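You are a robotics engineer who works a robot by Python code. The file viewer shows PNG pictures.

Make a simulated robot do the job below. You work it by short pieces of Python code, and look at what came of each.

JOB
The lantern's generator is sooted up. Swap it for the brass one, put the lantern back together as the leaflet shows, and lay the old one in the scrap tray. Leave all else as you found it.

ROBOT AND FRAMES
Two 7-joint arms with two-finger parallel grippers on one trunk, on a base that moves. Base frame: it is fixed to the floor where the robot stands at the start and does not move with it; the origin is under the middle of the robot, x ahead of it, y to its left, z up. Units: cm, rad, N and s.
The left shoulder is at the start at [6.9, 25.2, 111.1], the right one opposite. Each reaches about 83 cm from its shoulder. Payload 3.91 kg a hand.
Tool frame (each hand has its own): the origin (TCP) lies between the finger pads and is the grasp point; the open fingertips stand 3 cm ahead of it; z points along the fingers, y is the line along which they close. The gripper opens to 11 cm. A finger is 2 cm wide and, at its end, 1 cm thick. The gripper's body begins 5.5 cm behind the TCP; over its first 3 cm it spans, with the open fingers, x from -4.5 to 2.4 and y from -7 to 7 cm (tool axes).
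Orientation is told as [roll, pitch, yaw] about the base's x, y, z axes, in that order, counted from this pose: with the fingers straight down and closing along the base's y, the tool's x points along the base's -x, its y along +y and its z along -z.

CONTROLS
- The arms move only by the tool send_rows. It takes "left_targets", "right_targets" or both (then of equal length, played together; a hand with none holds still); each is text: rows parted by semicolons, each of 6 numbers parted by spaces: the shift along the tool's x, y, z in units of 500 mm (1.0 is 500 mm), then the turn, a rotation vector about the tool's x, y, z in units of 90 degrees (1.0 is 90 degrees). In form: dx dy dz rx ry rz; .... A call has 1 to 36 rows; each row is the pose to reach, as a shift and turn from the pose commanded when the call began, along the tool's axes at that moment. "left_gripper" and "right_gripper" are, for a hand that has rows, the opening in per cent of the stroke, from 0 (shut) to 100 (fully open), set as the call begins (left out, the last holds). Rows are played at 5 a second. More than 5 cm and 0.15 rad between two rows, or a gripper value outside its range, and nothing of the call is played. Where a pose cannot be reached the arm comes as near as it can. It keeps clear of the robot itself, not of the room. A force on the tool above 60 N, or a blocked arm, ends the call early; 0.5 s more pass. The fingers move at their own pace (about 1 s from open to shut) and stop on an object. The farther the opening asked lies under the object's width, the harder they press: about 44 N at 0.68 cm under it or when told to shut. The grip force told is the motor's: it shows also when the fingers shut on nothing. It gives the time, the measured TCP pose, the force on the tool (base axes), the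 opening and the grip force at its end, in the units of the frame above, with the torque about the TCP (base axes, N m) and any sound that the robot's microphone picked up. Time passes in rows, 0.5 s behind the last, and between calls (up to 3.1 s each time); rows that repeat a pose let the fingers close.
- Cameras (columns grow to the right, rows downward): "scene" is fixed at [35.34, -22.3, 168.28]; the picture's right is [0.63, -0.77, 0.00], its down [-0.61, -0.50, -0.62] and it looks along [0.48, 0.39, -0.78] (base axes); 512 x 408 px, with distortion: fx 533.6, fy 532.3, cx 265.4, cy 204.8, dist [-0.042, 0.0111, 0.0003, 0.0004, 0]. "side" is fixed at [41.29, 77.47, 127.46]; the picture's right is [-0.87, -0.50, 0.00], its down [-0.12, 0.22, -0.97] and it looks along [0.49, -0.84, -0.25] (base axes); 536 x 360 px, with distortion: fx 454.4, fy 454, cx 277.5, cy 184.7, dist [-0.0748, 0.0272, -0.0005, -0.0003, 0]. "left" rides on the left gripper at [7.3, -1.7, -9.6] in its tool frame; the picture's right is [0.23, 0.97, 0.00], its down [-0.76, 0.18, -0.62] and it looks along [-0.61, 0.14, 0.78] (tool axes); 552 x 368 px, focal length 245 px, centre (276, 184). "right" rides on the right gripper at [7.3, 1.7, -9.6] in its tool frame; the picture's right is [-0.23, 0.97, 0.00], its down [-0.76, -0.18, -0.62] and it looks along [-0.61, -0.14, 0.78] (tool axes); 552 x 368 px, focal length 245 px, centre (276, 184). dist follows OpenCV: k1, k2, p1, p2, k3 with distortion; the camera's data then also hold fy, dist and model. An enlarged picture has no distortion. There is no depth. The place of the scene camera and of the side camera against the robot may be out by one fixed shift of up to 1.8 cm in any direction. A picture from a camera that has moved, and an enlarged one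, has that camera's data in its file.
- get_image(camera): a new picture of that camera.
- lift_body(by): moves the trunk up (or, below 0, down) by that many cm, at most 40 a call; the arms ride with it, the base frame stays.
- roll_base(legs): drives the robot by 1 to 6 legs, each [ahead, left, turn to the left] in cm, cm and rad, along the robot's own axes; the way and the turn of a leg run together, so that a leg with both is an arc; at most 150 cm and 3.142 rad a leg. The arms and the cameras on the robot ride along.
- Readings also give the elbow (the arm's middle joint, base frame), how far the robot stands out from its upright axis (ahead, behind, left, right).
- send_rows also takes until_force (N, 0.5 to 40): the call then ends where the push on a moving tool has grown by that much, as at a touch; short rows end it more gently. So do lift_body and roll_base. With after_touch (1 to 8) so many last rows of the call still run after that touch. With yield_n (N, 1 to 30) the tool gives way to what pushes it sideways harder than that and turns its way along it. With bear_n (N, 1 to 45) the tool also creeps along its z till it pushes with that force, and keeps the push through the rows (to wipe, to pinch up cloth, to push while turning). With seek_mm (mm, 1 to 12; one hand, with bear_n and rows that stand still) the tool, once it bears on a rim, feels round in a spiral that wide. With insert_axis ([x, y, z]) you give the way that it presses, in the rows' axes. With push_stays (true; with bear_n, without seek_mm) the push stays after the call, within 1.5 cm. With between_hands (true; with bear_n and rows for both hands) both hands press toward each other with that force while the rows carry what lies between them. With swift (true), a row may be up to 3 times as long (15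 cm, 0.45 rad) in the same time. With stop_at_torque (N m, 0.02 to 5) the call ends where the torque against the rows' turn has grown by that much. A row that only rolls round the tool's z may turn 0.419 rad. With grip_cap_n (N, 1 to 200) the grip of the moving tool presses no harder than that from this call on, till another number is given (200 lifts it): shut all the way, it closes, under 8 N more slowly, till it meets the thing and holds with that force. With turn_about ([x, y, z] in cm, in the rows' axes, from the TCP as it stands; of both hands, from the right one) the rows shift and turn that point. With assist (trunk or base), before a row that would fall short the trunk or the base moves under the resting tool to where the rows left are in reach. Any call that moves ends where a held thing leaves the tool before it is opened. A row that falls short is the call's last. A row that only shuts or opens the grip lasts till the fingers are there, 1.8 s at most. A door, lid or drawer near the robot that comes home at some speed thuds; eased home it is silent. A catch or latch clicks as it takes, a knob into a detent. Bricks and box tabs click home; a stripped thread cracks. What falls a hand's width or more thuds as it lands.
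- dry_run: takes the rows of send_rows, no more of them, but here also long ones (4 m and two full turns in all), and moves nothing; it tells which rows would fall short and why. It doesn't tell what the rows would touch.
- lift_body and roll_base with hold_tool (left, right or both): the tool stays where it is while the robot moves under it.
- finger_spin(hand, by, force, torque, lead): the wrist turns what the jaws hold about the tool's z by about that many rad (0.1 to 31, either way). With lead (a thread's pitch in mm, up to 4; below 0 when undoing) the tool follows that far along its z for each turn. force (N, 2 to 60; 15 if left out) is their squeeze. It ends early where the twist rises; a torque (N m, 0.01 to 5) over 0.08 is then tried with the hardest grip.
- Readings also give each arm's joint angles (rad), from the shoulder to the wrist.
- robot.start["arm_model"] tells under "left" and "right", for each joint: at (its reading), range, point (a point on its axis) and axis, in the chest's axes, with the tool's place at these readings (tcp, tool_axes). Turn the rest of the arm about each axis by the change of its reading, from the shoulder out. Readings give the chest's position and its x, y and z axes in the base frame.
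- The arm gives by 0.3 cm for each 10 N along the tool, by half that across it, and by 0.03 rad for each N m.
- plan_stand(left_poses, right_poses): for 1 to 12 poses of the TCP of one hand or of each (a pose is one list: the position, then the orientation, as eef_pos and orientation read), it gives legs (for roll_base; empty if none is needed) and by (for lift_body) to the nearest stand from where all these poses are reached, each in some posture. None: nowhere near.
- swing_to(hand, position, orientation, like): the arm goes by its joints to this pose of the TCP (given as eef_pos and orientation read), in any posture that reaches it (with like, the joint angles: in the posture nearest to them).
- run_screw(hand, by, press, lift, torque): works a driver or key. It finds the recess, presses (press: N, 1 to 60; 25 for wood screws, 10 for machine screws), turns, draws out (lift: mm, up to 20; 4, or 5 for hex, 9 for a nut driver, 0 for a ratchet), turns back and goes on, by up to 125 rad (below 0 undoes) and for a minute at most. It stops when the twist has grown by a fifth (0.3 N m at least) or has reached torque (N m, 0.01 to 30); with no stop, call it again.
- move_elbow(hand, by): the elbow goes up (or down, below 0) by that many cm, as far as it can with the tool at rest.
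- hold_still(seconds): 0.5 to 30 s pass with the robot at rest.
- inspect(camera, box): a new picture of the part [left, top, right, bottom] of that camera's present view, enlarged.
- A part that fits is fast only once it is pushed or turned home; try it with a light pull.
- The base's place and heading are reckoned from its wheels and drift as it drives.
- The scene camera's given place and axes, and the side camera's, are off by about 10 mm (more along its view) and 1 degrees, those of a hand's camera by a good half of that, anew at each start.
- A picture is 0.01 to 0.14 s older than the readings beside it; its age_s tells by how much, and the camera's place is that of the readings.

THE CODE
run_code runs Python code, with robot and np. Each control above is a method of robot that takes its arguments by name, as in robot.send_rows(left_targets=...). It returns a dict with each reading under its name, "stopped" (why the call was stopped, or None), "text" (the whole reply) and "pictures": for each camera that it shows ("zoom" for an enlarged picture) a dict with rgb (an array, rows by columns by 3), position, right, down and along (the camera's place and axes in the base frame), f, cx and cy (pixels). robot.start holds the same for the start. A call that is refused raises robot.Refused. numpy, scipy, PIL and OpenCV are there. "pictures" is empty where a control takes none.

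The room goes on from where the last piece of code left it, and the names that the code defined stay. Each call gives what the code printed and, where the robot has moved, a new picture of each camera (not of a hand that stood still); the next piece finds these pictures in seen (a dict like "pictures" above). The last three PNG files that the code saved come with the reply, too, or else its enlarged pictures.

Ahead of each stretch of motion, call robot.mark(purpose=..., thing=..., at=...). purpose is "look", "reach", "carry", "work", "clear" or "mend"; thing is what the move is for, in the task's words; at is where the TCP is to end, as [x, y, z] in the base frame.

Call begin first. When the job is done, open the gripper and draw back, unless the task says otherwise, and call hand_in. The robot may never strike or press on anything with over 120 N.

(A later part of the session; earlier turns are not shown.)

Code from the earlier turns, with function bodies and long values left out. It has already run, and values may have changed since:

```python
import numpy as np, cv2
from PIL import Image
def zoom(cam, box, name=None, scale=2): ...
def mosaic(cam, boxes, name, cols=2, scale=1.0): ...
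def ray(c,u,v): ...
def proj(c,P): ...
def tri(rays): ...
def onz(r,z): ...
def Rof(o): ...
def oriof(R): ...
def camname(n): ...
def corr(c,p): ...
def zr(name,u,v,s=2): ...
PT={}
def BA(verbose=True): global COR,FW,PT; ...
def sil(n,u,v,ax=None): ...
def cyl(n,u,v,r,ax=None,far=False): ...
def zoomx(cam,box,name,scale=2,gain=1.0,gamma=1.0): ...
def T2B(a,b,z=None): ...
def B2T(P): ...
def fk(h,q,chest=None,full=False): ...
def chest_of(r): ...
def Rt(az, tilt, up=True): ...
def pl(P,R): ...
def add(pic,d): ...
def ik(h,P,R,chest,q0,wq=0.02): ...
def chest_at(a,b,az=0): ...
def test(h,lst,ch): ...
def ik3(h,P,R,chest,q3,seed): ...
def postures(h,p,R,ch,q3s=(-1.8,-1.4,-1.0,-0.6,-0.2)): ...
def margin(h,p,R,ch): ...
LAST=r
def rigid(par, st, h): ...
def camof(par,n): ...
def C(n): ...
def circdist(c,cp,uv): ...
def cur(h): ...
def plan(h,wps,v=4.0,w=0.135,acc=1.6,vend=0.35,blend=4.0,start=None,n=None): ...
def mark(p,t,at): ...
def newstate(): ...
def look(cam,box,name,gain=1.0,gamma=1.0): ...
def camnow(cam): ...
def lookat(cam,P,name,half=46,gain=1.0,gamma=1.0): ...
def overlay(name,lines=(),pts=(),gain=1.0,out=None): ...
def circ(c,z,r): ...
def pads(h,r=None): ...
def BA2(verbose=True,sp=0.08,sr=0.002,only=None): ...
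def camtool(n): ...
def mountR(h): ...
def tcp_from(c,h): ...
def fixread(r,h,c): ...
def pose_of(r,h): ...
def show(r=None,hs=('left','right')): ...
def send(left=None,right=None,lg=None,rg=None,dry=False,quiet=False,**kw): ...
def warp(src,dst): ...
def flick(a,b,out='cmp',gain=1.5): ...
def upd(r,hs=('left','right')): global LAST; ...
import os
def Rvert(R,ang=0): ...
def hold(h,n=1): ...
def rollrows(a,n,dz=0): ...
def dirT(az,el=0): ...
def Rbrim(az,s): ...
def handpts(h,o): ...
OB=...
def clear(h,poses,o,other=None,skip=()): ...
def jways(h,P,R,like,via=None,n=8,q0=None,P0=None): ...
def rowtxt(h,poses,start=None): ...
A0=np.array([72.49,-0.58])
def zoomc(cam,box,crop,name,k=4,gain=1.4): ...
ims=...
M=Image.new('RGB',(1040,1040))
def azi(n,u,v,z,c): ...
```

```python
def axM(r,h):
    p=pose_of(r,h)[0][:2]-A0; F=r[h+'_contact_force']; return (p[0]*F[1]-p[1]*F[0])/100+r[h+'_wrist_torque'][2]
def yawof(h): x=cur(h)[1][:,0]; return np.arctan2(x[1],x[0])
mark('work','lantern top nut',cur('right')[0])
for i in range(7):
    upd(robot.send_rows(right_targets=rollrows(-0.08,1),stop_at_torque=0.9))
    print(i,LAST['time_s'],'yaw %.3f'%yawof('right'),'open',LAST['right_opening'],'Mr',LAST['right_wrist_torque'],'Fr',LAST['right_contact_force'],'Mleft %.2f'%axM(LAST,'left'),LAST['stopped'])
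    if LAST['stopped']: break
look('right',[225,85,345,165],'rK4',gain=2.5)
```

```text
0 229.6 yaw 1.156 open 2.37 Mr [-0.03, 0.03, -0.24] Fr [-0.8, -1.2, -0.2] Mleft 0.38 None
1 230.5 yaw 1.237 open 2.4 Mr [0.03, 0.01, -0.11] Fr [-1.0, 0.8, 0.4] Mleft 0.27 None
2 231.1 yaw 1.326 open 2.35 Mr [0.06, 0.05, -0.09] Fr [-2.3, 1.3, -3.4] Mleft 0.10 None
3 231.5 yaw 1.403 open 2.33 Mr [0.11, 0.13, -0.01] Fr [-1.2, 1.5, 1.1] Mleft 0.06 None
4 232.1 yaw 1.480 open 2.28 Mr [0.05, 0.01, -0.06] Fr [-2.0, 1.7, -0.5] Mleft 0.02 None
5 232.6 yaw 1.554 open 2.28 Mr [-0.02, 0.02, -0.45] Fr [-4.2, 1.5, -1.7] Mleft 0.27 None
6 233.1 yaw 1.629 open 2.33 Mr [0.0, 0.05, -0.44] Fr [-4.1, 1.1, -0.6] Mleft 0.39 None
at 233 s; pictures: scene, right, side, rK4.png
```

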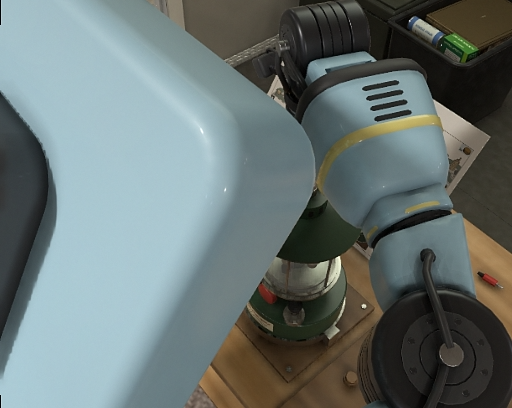

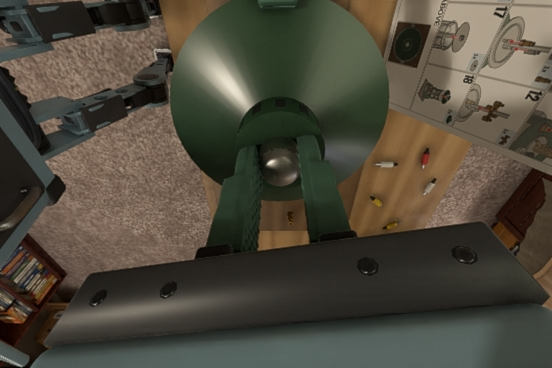

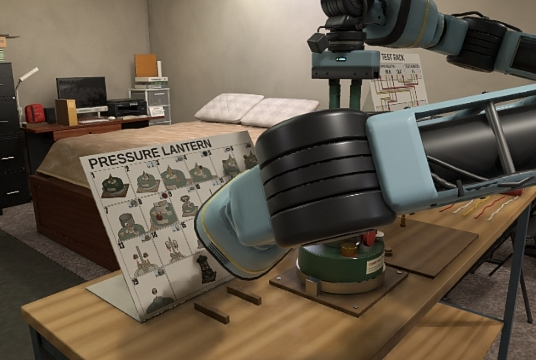

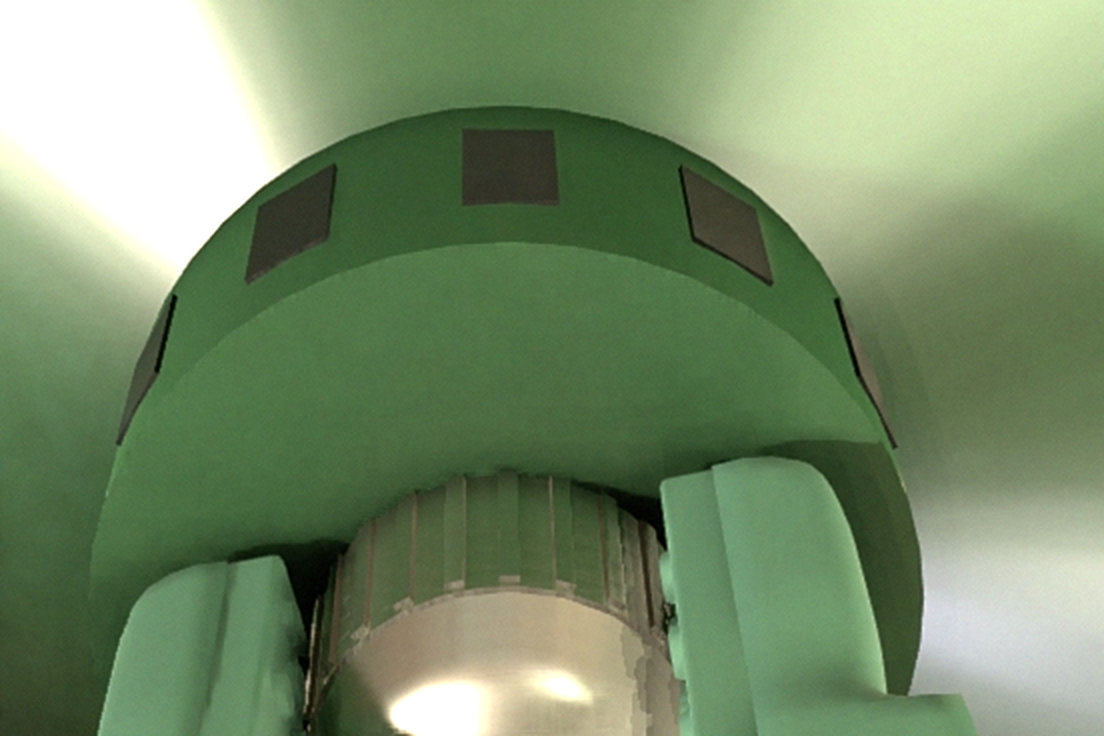

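```python
for s in (0.5,3):
    upd(robot.hold_still(seconds=s))
    print(LAST['time_s'],'yaw %.3f'%yawof('right'),'open',LAST['right_opening'],'Mr',LAST['right_wrist_torque'],'Fr',LAST['right_mean force'],'Ml',LAST['left_wrist_torque'],'Fl',LAST['left_mean force'],'Mleft %.2f'%axM(LAST,'left'))
print(LAST['text'])
look('right',[225,85,345,165],'rK5',gain=2.5); flick('rK4','rK5','cmp',3); os.remove('rK5.png')
```

```text
233.6 yaw 1.631 open 2.3 Mr [-0.01, 0.04, -0.44] Fr [-4.8, 1.02, -0.68] Ml [0.18, -0.15, 0.16] Fl [-2.37, -1.6, -0.26] Mleft 0.41
236.6 yaw 1.633 open 2.3 Mr [0.04, 0.08, -0.41] Fr [-4.58, 1.05, -0.85] Ml [0.16, -0.12, 0.16] Fl [-2.51, -1.95, -0.13] Mleft 0.46
time_s: 236.6
left_eef_pos: [73.92, 9.2, 111.16]
left_orientation: [1.941, 0.003, 2.985]
left_contact_force: [-3.3, -1.6, -0.2]
left_mean force: [-2.51, -1.95, -0.13]
left_wrist_torque: [0.16, -0.12, 0.16]
left_opening: 0.42
left_grasp_force: 26.7
left_joint angles: [1.599, 0.908, -1.878, 1.513, 0.555, 1.218, -0.717]
left_elbow: [55.66, 44.42, 118.62]
right_eef_pos: [72.48, -0.31, 119.63]
right_orientation: [-0.002, -0.006, -1.508]
right_contact_force: [-4.6, 0.0, -0.7]
right_mean force: [-4.58, 1.05, -0.85]
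right_wrist_torque: [0.04, 0.08, -0.41]
right_opening: 2.3
right_grasp_force: 44.5
right_joint angles: [2.021, -0.124, -1.415, 1.023, -1.443, 1.801, -0.616]
right_elbow: [54.46, -24.01, 131.64]
trunk travel left (down, up): [-49.1, 2.4]
robot x, y, heading: [23.78, -0.11, -0.16]
stands out: [58.0, 28.0, 57.0, 31.4]
chest position: [23.89, -0.66, 124.21]
chest axes: [[0.9617, -0.1578, -0.2239], [0.1619, 0.9868, 0.0002], [0.221, -0.0364, 0.9746]]
at 237 s; pictures: scene, side, cmp.png
```

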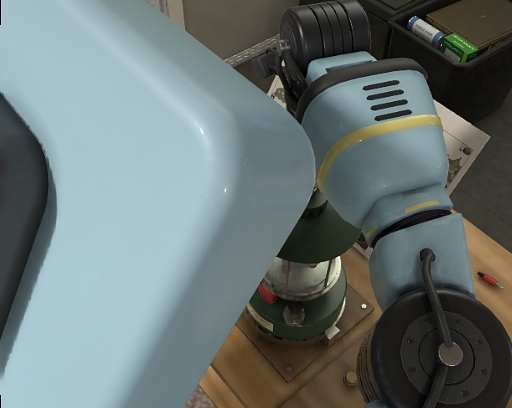

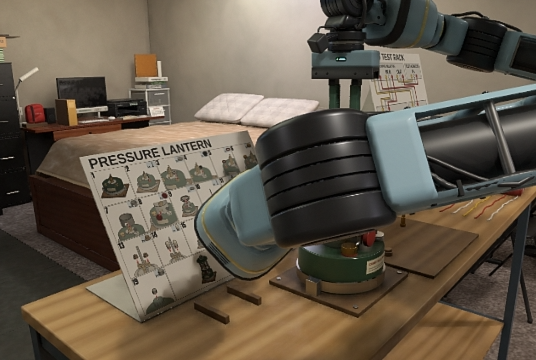

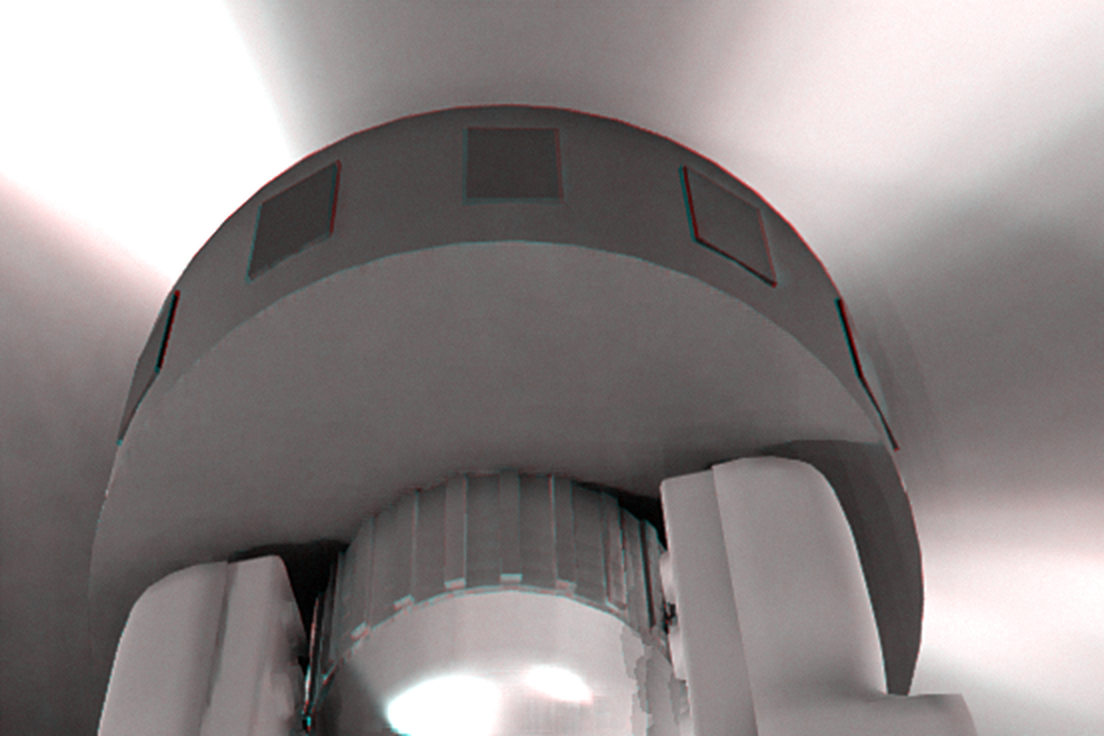

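```python
mark('work','lantern top nut',cur('right')[0])
upd(robot.send_rows(right_targets=rollrows(0.06,1))); show(hs=['right'])
upd(robot.send_rows(right_targets=rollrows(0,6,dz=-0.6),until_force=15)); show()
look('right',[225,85,345,165],'rK6',gain=2.5); flick('rK5','rK6','cmp',3); os.remove('rK6.png')
```

```text
t 237.0 stopped: None chest [23.91, -0.68, 124.21] base [23.78, -0.11, -0.16]
right T [ -0.07   0.05 119.66] B [ 72.4   -0.51 119.66] z [-0.004, -0.006, -1.0] y [1.0, 0.022, -0.004] F [-5.8, 0.2, -0.8] M [-0.02, 0.03, 0.02] open 2.27 grip 44.1 q [ 2.02 -0.12 -1.42  1.02 -1.44  1.8  -0.58]
t 238.5 stopped: None chest [23.95, -0.69, 124.2] base [23.78, -0.11, -0.16]
left T [  0.03   9.87 111.14] B [ 74.07   9.17 111.14] z [-0.15, -0.922, 0.358] y [0.056, 0.354, 0.934] F [-1.7, -0.9, -0.2] M [0.21, -0.16, -0.01] open 0.42 grip 26.4 q [ 1.6   0.91 -1.88  1.51  0.55  1.23 -0.71]
right T [ -0.13   0.07 119.72] B [ 72.35  -0.48 119.72] z [-0.007, -0.009, -1.0] y [1.0, 0.017, -0.007] F [-6.4, -2.2, -13.0] M [0.05, 0.01, -0.12] open 2.27 grip 44.0 q [ 2.02 -0.13 -1.42  1.02 -1.44  1.8  -0.58]
at 238 s; pictures: scene, side, cmp.png
```

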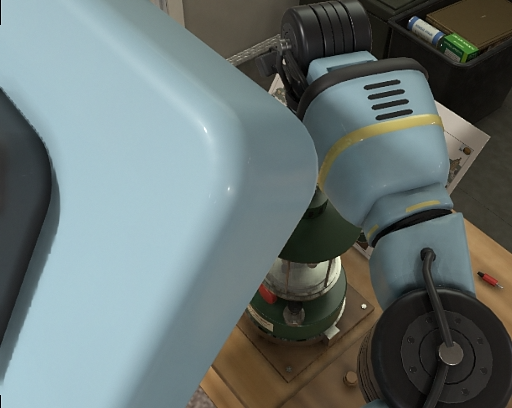

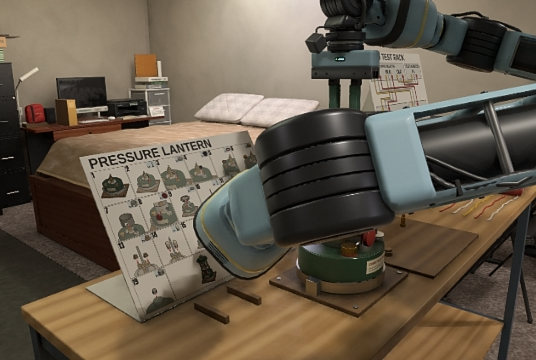

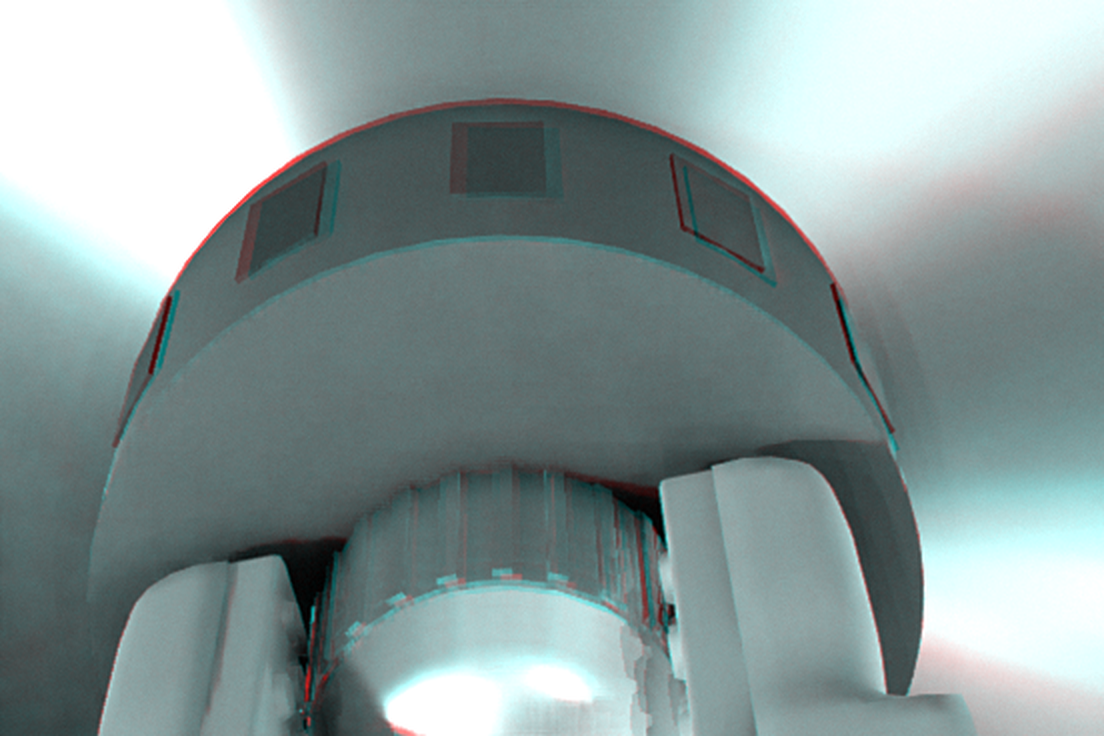

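```python
for i in range(2):
    upd(robot.send_rows(right_targets=rollrows(0,3,dz=-0.35),until_force=12)); show(hs=['right'])
    if LAST['right_contact_force'][2]>-16: break
look('right',[225,85,345,165],'rK7',gain=2.5); flick('rK6','rK7','cmp',3); os.remove('rK7.png')
```

```text
t 239.4 stopped: None chest [23.93, -0.63, 124.22] base [23.78, -0.1, -0.16]
right T [ -0.06  -0.01 119.82] B [ 72.4   -0.57 119.82] z [-0.012, -0.008, -1.0] y [1.0, 0.013, -0.012] F [-5.0, -0.3, -22.0] M [0.01, 0.0, -0.22] open 2.3 grip 43.9 q [ 2.02 -0.13 -1.42  1.02 -1.44  1.81 -0.57]
t 240.3 stopped: None chest [23.92, -0.63, 124.23] base [23.78, -0.11, -0.16]
right T [ -0.03   0.15 120.19] B [ 72.45  -0.42 120.19] z [-0.007, -0.013, -1.0] y [1.0, 0.011, -0.007] F [-4.4, 0.2, -21.4] M [0.02, 0.09, -0.2] open 2.3 grip 44.2 q [ 2.03 -0.13 -1.42  1.01 -1.44  1.81 -0.57]
at 240 s; pictures: scene, right, side, cmp.png
```

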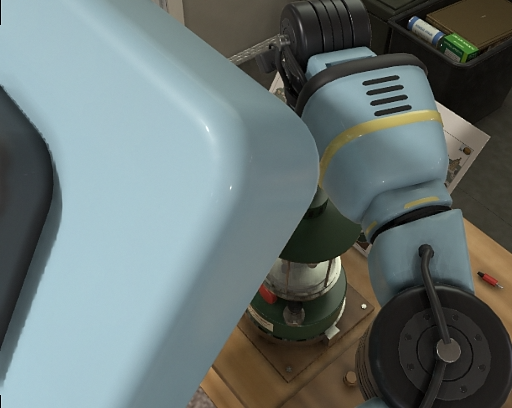

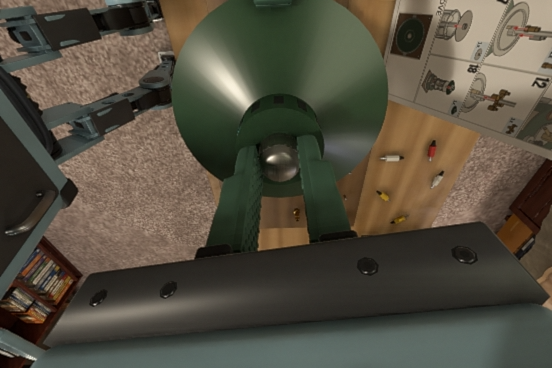

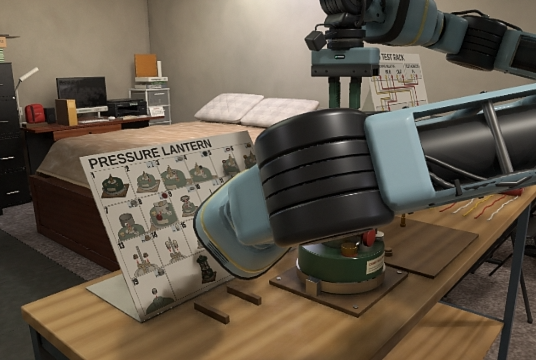

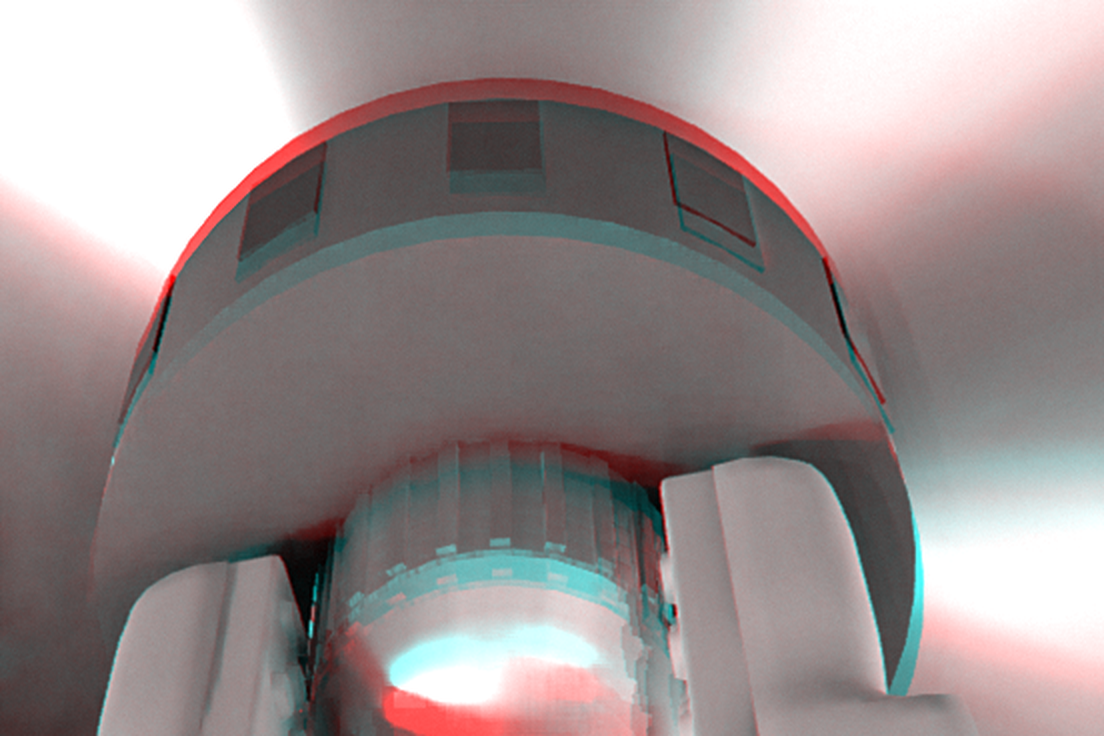

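```python
def rel(h,d,n=1,rv=(0,0,0)):
    R=cur(h)[1]; d=R.T@np.array(d,float); rv=R.T@np.array(rv,float)
    return '; '.join(' '.join('%.5f'%x for x in np.r_[d*k/n/50,rv*k/n/(np.pi/2)]) for k in range(1,n+1))
mark('mend','lantern top nut',[72.42,-0.52,120.75])
upd(robot.send_rows(right_targets=rel('right',[-0.07,0,-0.2],2),right_gripper=28)); show(hs=['right'])
p,R=cur('right')
send(right=[(np.array([p[0],p[1],120.76]),Rvert(R))]*3,rg=0,grip_cap_n=200)
look('right',[225,85,345,185],'rK8',gain=2.5)
```

```text
t 241.1 stopped: None chest [24.0, -0.64, 124.21] base [23.79, -0.1, -0.16]
right T [ -0.05   0.02 120.59] B [ 72.41  -0.54 120.59] z [-0.001, -0.005, -1.0] y [1.0, 0.014, -0.001] F [-0.5, 0.2, 0.4] M [0.04, -0.01, 0.0] open 3.07 grip 0.0 q [ 2.04 -0.13 -1.41  1.01 -1.44  1.81 -0.58]
t 241.8 stopped: None chest [23.89, -0.7, 124.35] base [23.78, -0.11, -0.16]
right T [ -0.18   0.05 121.48] B [ 72.29  -0.5  121.48] z [0.007, 0.002, -1.0] y [1.0, 0.013, 0.007] F [-2.5, -0.8, 15.0] M [-0.06, 0.02, -0.07] open 0.0 grip 34.2 q [ 2.05 -0.13 -1.4   1.01 -1.43  1.82 -0.58]
['left_mean force: [0.93, -1.57, -0.05]', 'right_mean force: [-0.99, -0.96, 14.6]']
at 242 s; pictures: scene, right, side, rK8.png
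```

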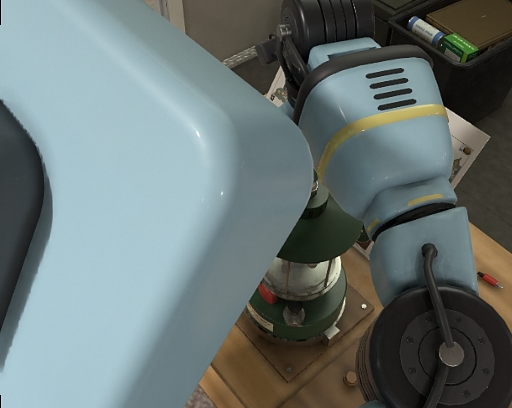

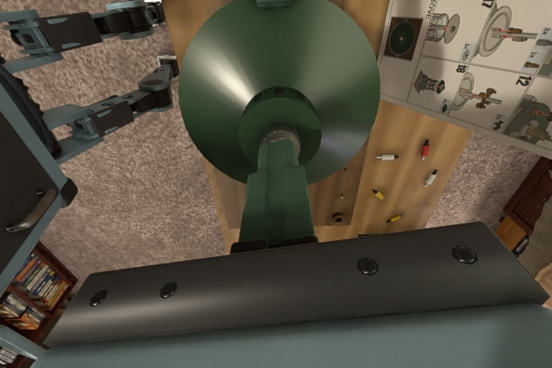

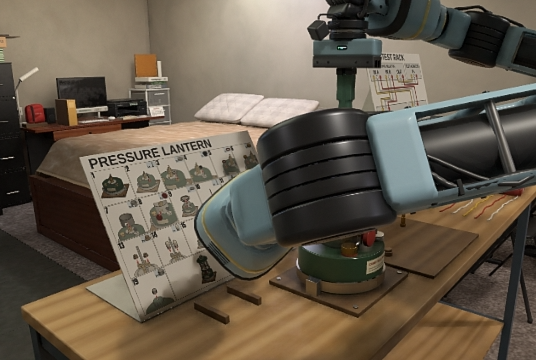

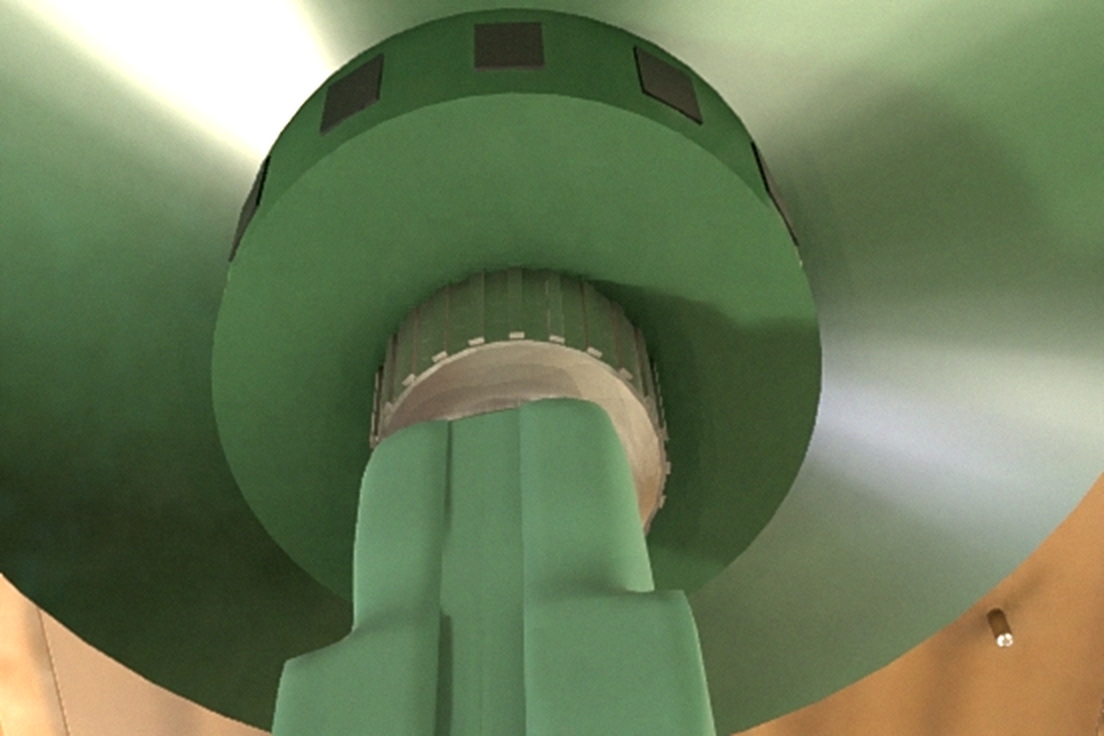

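```python
mark('mend','lantern top nut',[72.42,-0.53,119.45])
upd(robot.send_rows(right_targets='; '.join([rel('right',[0.02,0,1.0])]*2),right_gripper=33)); show(hs=['right'])
p,R=cur('right')
send(right=plan('right',[(np.array([72.40,-0.53,119.47]),Rvert(R,0.05))],v=1.2))
upd(robot.send_rows(left_targets='; '.join(['0 0 0 0 0 0']*4),left_gripper=0,grip_cap_n=14,yield_n=1)); show(hs=['left'])
look('right',[205,85,355,205],'rK9',gain=2.5)
```

```text
t 243.0 stopped: None chest [24.06, -0.76, 123.98] base [23.78, -0.11, -0.16]
right T [ -0.1    0.11 121.86] B [ 72.38  -0.44 121.86] z [-0.001, -0.003, -1.0] y [1.0, 0.015, -0.001] F [0.9, 0.2, -0.1] M [0.02, -0.02, 0.0] open 3.6 grip 0.0 q [ 2.09 -0.13 -1.43  0.98 -1.39  1.81 -0.59]
t 243.9 stopped: None chest [24.07, -0.76, 123.98] base [23.78, -0.11, -0.16]
right T [  0.03   0.07 119.4 ] B [ 72.5   -0.51 119.4 ] z [0.007, 0.003, -1.0] y [0.999, -0.035, 0.007] F [-1.3, -0.4, 0.1] M [0.02, 0.0, -0.01] open 3.6 grip 0.1 q [ 2.05 -0.11 -1.45  1.05 -1.41  1.77 -0.51]
t 244.9 stopped: None chest [24.08, -0.74, 123.99] base [23.78, -0.1, -0.16]
left T [ -0.15   9.87 111.08] B [ 73.89   9.2  111.08] z [-0.156, -0.92, 0.36] y [0.053, 0.356, 0.933] F [0.7, -0.7, 0.0] M [0.14, -0.05, -0.02] open 0.43 grip 14.0 q [ 1.61  0.91 -1.87  1.51  0.55  1.22 -0.71]
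['left_mean force: [-1.11, -0.87, 0.02]', 'right_mean force: [0.06, -0.18, 0.3]']
at 245 s; pictures: scene, right, side, rK9.png
```

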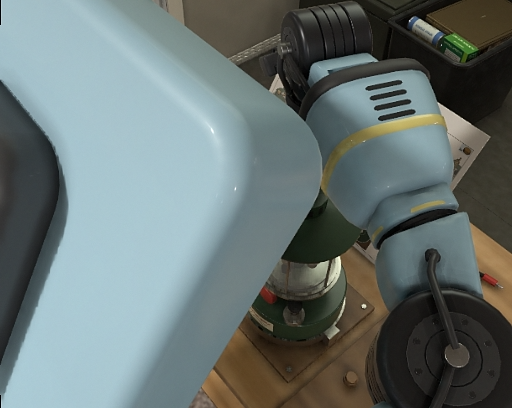

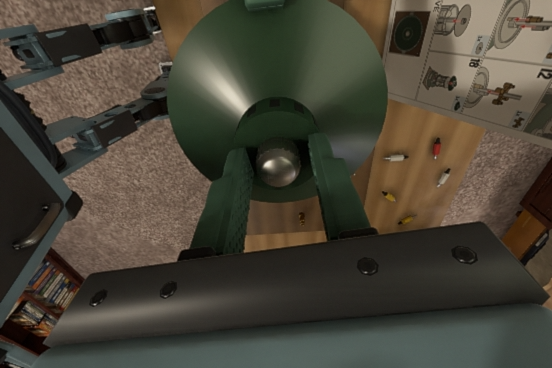

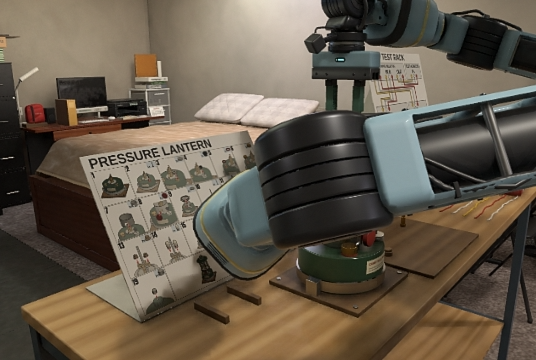

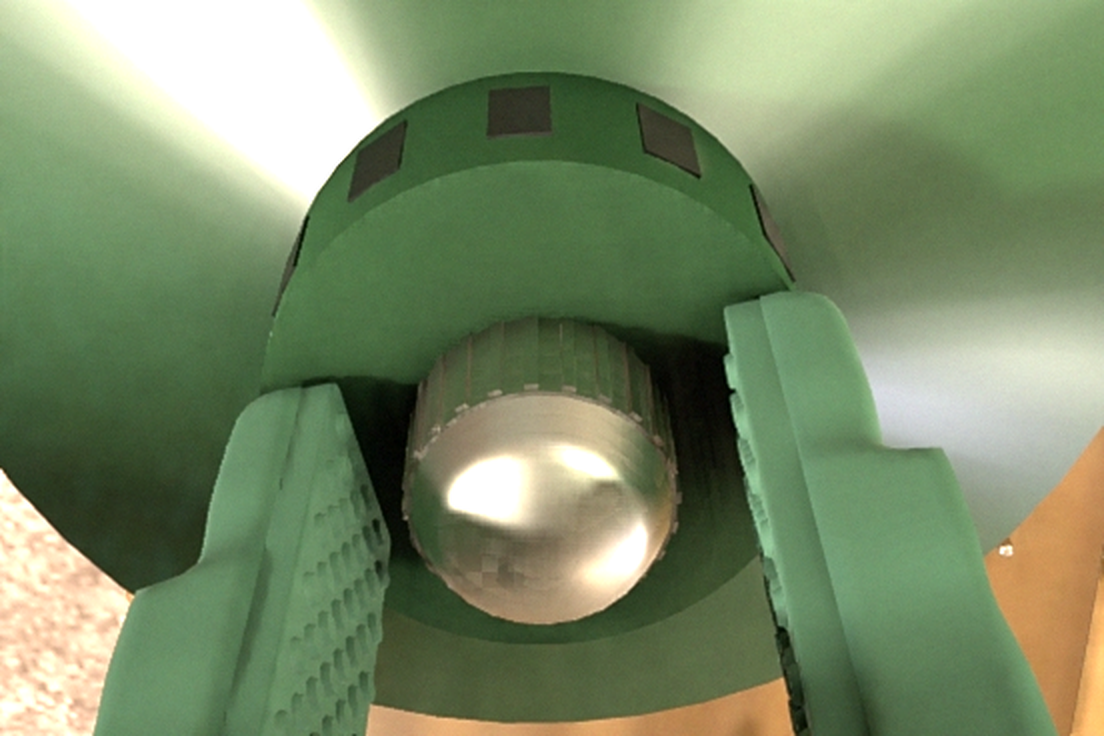

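```python
p,R=cur('right')
send(right=[(p+[-0.09,0,0],Rvert(R))]*2,rg=0,grip_cap_n=200)
mark('work','lantern top nut',cur('right')[0])
def stat(i=''): print(i,LAST['time_s'],'yaw %.3f'%yawof('right'),'open',LAST['right_opening'],LAST['right_grasp_force'],'Mr',LAST['right_wrist_torque'],'Fr',LAST['right_contact_force'],'Mleft %.2f'%axM(LAST,'left'),LAST['left_wrist_torque'],LAST['stopped'])
for i in range(3):
    upd(robot.send_rows(right_targets=rollrows(-0.07,1),stop_at_torque=0.9)); stat(i)
look('right',[205,85,355,205],'rK10',gain=2.5)
```

```text
t 245.5 stopped: None chest [24.09, -0.74, 123.99] base [23.78, -0.1, -0.16]
right T [ -0.08  -0.04 119.52] B [ 72.37  -0.6  119.52] z [-0.003, -0.003, -1.0] y [0.999, -0.036, -0.003] F [-0.9, -1.0, 0.0] M [-0.01, -0.04, 0.01] open 2.27 grip 43.4 q [ 2.05 -0.11 -1.45  1.04 -1.4   1.78 -0.52]
0 246.0 yaw 1.582 open 2.27 43.8 Mr [-0.02, 0.0, -0.57] Fr [-0.3, -0.3, 0.5] Mleft 0.24 [0.11, -0.1, 0.04] None
1 246.6 yaw 1.656 open 2.31 44.5 Mr [-0.04, 0.0, -0.46] Fr [-0.1, -0.6, 0.4] Mleft 0.33 [0.13, -0.14, 0.04] None
2 247.1 yaw 1.729 open 2.35 43.8 Mr [0.01, -0.03, -0.46] Fr [-0.3, -0.8, 0.1] Mleft 0.34 [0.12, -0.15, 0.04] None
at 247 s; pictures: scene, right, side, rK10.png
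```

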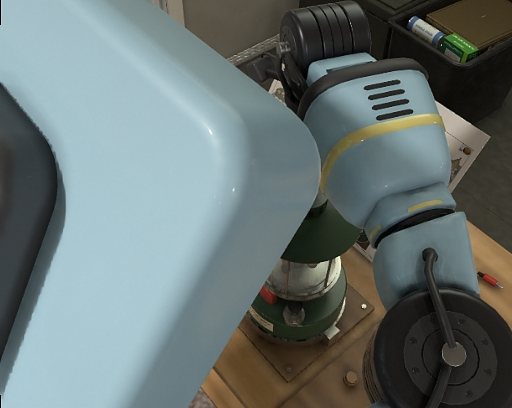

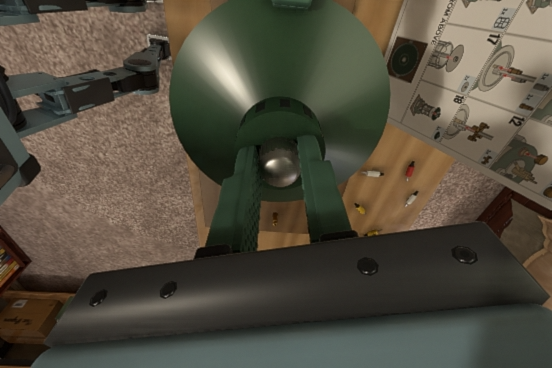

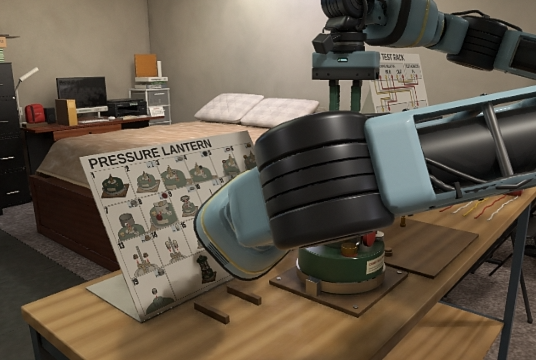

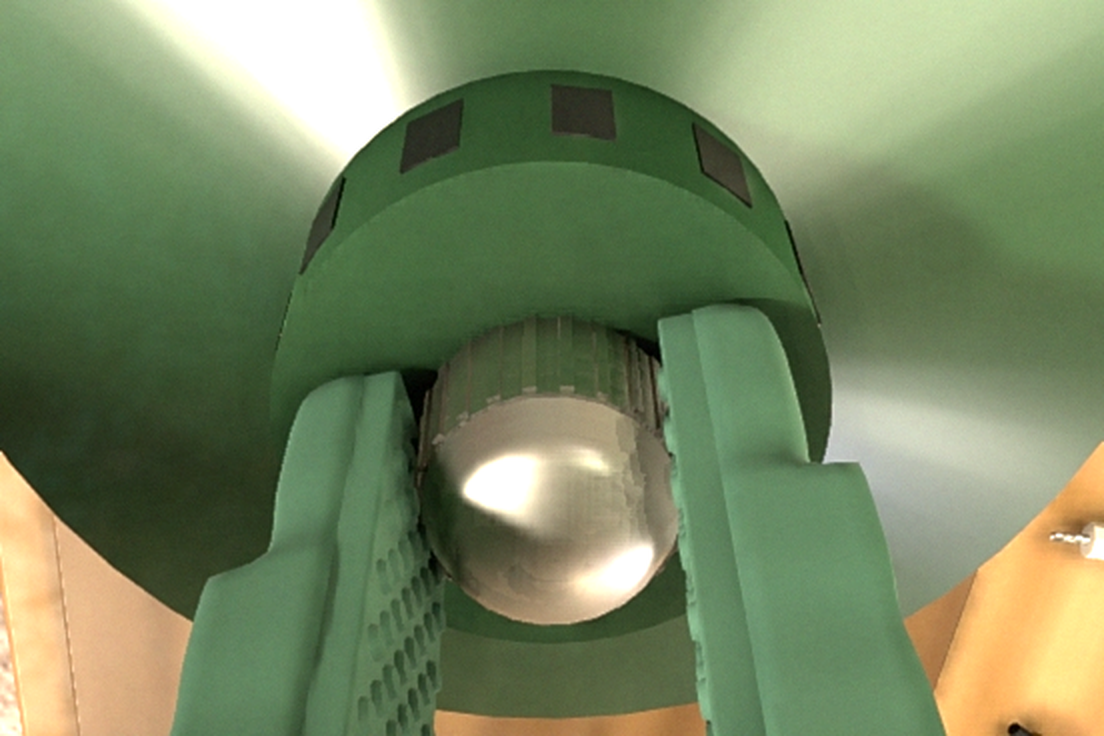

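```python
upd(robot.send_rows(left_targets='0 0 0 0 0 0',left_gripper=0,grip_cap_n=30))
upd(robot.send_rows(right_targets=rollrows(-1.45,4),stop_at_torque=1.2)); stat(); show()
look('right',[205,85,355,205],'rK11',gain=2.5)
```

```text
248.8 yaw -3.097 open 2.3 43.8 Mr [-0.02, 0.02, -0.46] Fr [-1.0, -2.4, -0.3] Mleft 0.27 [0.15, -0.21, 0.06] None
t 248.8 stopped: None chest [24.04, -0.78, 123.98] base [23.78, -0.11, -0.16]
left T [ -0.16   9.82 111.03] B [ 73.86   9.15 111.03] z [-0.151, -0.92, 0.362] y [0.053, 0.358, 0.932] F [-2.3, -1.3, 0.8] M [0.15, -0.21, 0.06] open 0.42 grip 26.2 q [ 1.6   0.91 -1.87  1.52  0.55  1.22 -0.72]
right T [  0.09   0.05 119.55] B [ 72.56  -0.54 119.55] z [-0.005, -0.006, -1.0] y [-0.044, 0.999, -0.006] F [-1.0, -2.4, -0.3] M [-0.02, 0.02, -0.46] open 2.3 grip 43.8 q [ 2.02 -0.12 -1.4   1.03 -1.46  1.81 -2.16]
at 249 s; pictures: scene, right, side, rK11.png
```

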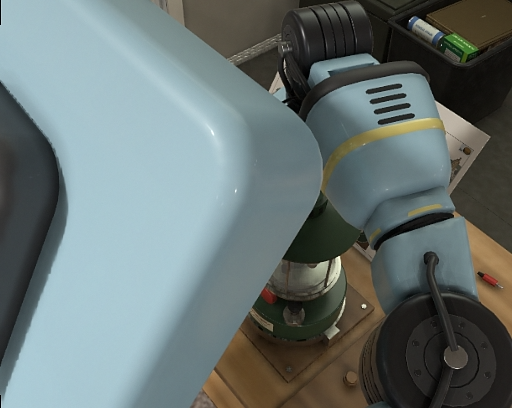

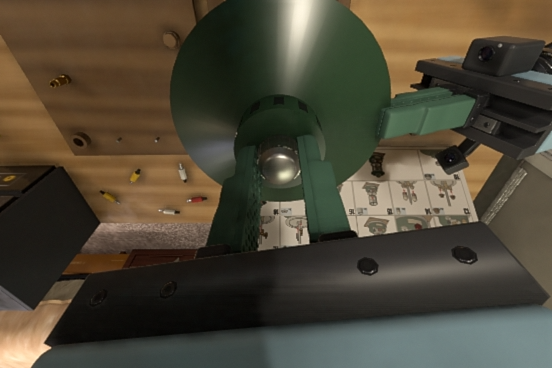

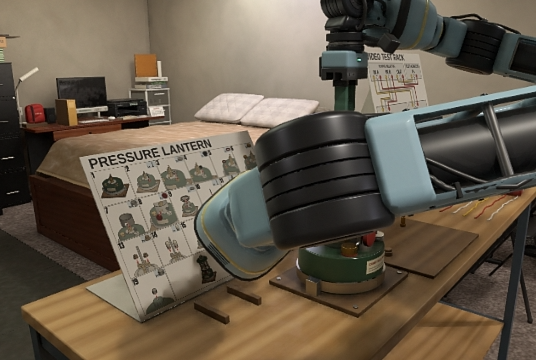

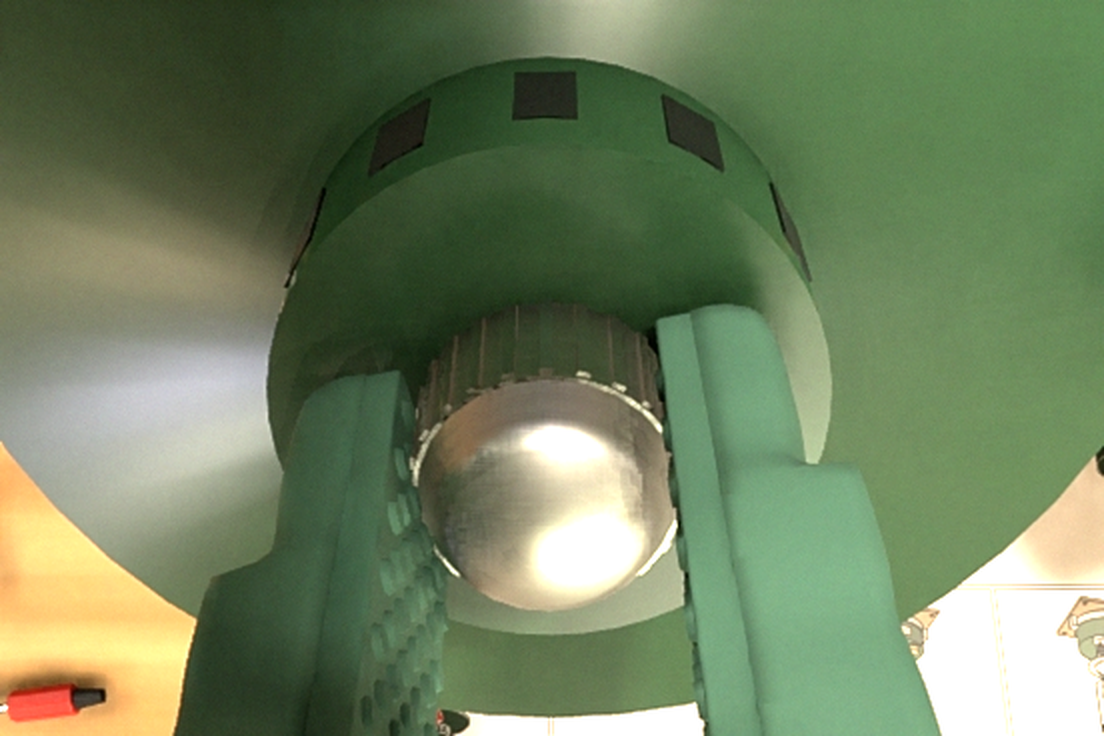

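```python
NC=np.array([72.46,-0.55,117.72])
def nutside(az,back=0,up=0):
    R=Rt(az,83); return NC-R[:,2]*(0.3+back)+[0,0,up],R
P1,R1=nutside(95,6.0,0.3)
p,R=cur('right'); pu=p+[0,0,3.2]
w=jways('right',P1,R1,[1.75,0.15,-1.6,1.5,-0.1,0.5,-1.3],via=[T2B(0,-5,123)],P0=pu)
pr=plan('right',[(pu,R)]+w+[nutside(95,3.6,0.1)],w=0.13,blend=[1.0]+[4]*8)
OB['nut']=(0,0,1.3,116.3,118.5)
clear('right',pr[3:],4.2,[cur('left')],skip=('post',)); clear('right',[nutside(95),nutside(125)],2.3,[cur('left')],skip=('post','nut'))
r=send(right=pr,dry=True)
postures('right',B2T(nutside(95)[0]),nutside(95)[1],chest_of(LAST),(-1.8,-1.4)); postures('right',B2T(nutside(125)[0]),nutside(125)[1],chest_of(LAST),(-1.8,-1.4))
```

```text
q1 [ 1.76  0.6  -1.58  1.61 -0.2   0.65 -1.46] err 0.00 0.000
{'hood': (2.4, 17), 'crown': (0.6, 17), 'cage': (5.5, 17), 'globe': (5.3, 17), 'nut': (1.0, 17)}
{'hood': (1.0, 1), 'crown': (0.1, 1), 'cage': (3.5, 1), 'globe': (2.7, 1), 'other': (5.2, 1)}
dry 21 every row is in reach
    [ 1.89  0.44 -1.8   1.56  0.16  0.55 -1.73] True [-2.98 -0.55  1.41] False e0.00 [-15. -45. 126.]
    [ 1.61  0.45 -1.4   1.56 -0.52  0.6  -1.24] True [ 2.62 -0.6   1.91] True e0.00 [-15. -45. 118.]
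    [ 1.85  0.15 -1.8   0.96  0.07  1.38 -1.71] True [-3.07 -1.38  1.44] False e0.00 [-13. -35. 124.]
    [ 1.66  0.15 -1.4   0.96 -0.33  1.4  -1.51] True [ 2.81 -1.4   1.63] True e0.00 [-13. -35. 119.]
at 249 s; pictures: scene, side
```

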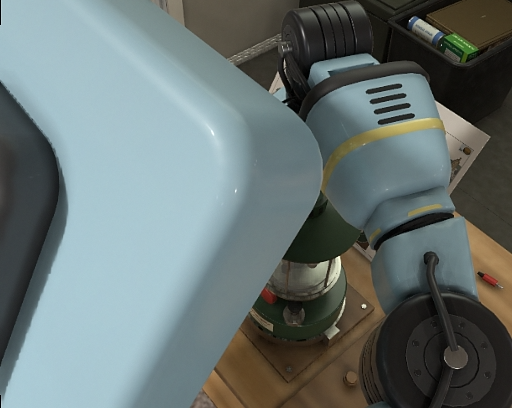

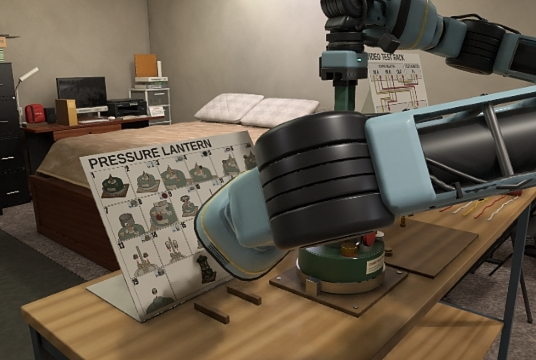

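```python
mark('mend','lantern top nut',nutside(95)[0])
send(right=hold('right',1)+pr,rg=38)
lookat('right',[72.47,-0.55,117],'rS1',half=100,gain=1.6)
overlay('rS1',[circ(A0,116.27,2.8),circ(A0,117.66,1.3)]+pads('right'),gain=1.6)
```

```text
t 253.9 stopped: None chest [23.83, -0.79, 124.33] base [23.78, -0.11, -0.16]
right T [  0.22  -3.89 118.04] B [ 72.05  -4.45 118.04] z [0.064, 0.991, -0.117] y [0.998, -0.064, 0.004] F [-0.1, -0.1, -0.3] M [-0.01, 0.01, 0.03] open 4.19 grip 0.0 q [ 1.36  0.45 -1.05  1.58 -0.88  0.81 -1.02]
at 254 s; pictures: scene, right, side, rS1.png
```

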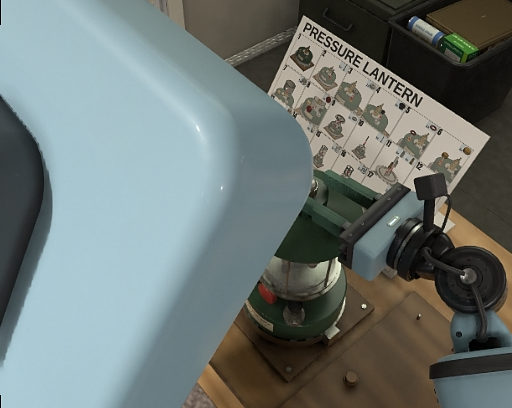

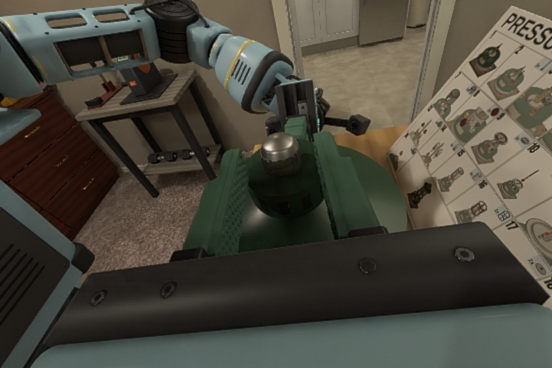

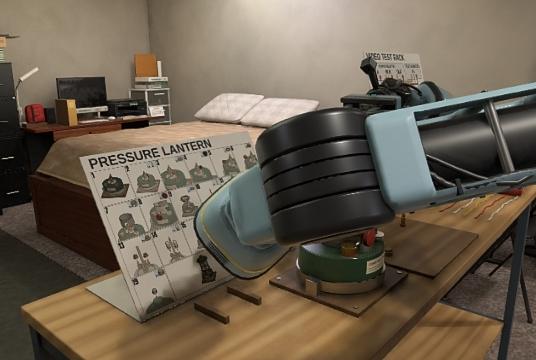

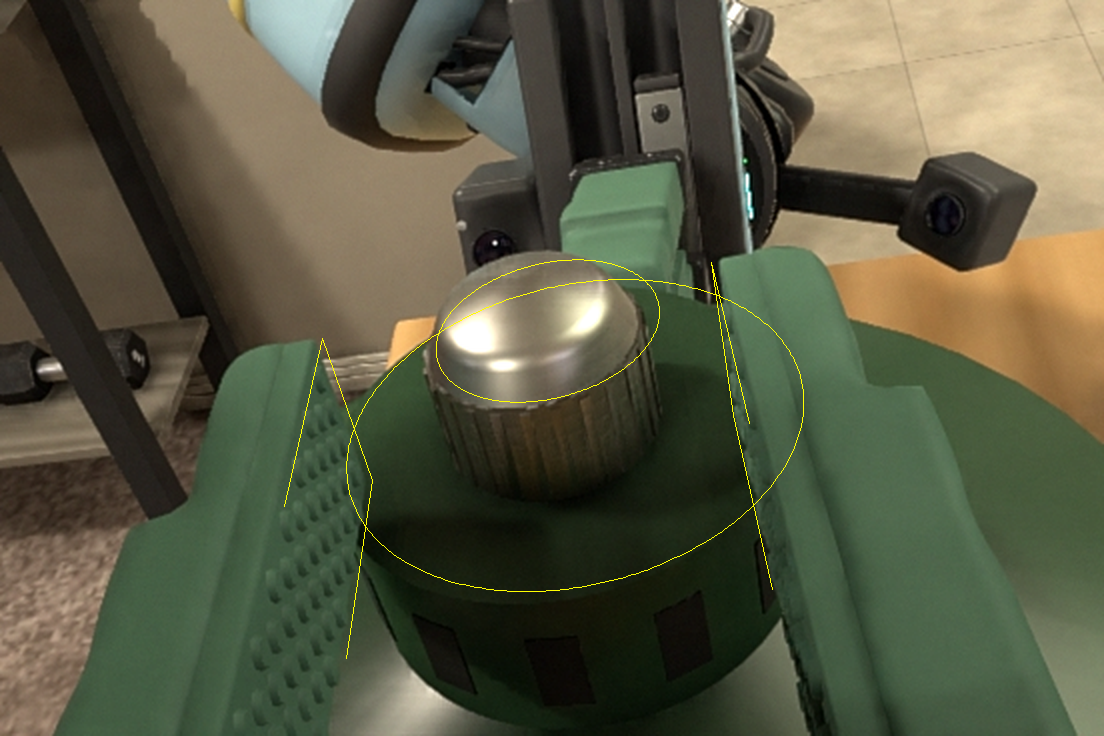

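```python
NC=NC+[-0.10,0,0]
send(right=plan('right',[nutside(95)],v=1.2),rg=33,until_force=6)
if LAST['stopped'] is None: send(right=hold('right',3),rg=0,grip_cap_n=200)
lookat('right',[72.47,-0.55,117],'rS2',half=100,gain=1.6)
```

```text
t 255.8 stopped: None chest [23.83, -0.79, 124.33] base [23.78, -0.11, -0.16]
right T [ -0.16  -0.21 117.9 ] B [ 72.27  -0.75 117.9 ] z [0.074, 0.99, -0.123] y [0.997, -0.075, -0.001] F [0.2, -0.5, -0.6] M [0.01, 0.0, 0.01] open 3.6 grip 0.0 q [ 1.39  0.38 -1.1   1.56 -0.93  0.74 -0.98]
t 256.8 stopped: None chest [23.85, -0.78, 124.33] base [23.78, -0.11, -0.16]
right T [ -0.11  -0.22 117.89] B [ 72.31  -0.77 117.89] z [0.075, 0.99, -0.123] y [0.997, -0.076, -0.001] F [1.1, 1.4, -0.5] M [-0.02, -0.05, 0.03] open 2.27 grip 44.4 q [ 1.39  0.38 -1.1   1.56 -0.93  0.74 -0.98]
['left_mean force: [-2.05, -2.16, 0.23]', 'right_mean force: [1.15, 0.76, 0.12]']
at 257 s; pictures: scene, right, side, rS2.png
```

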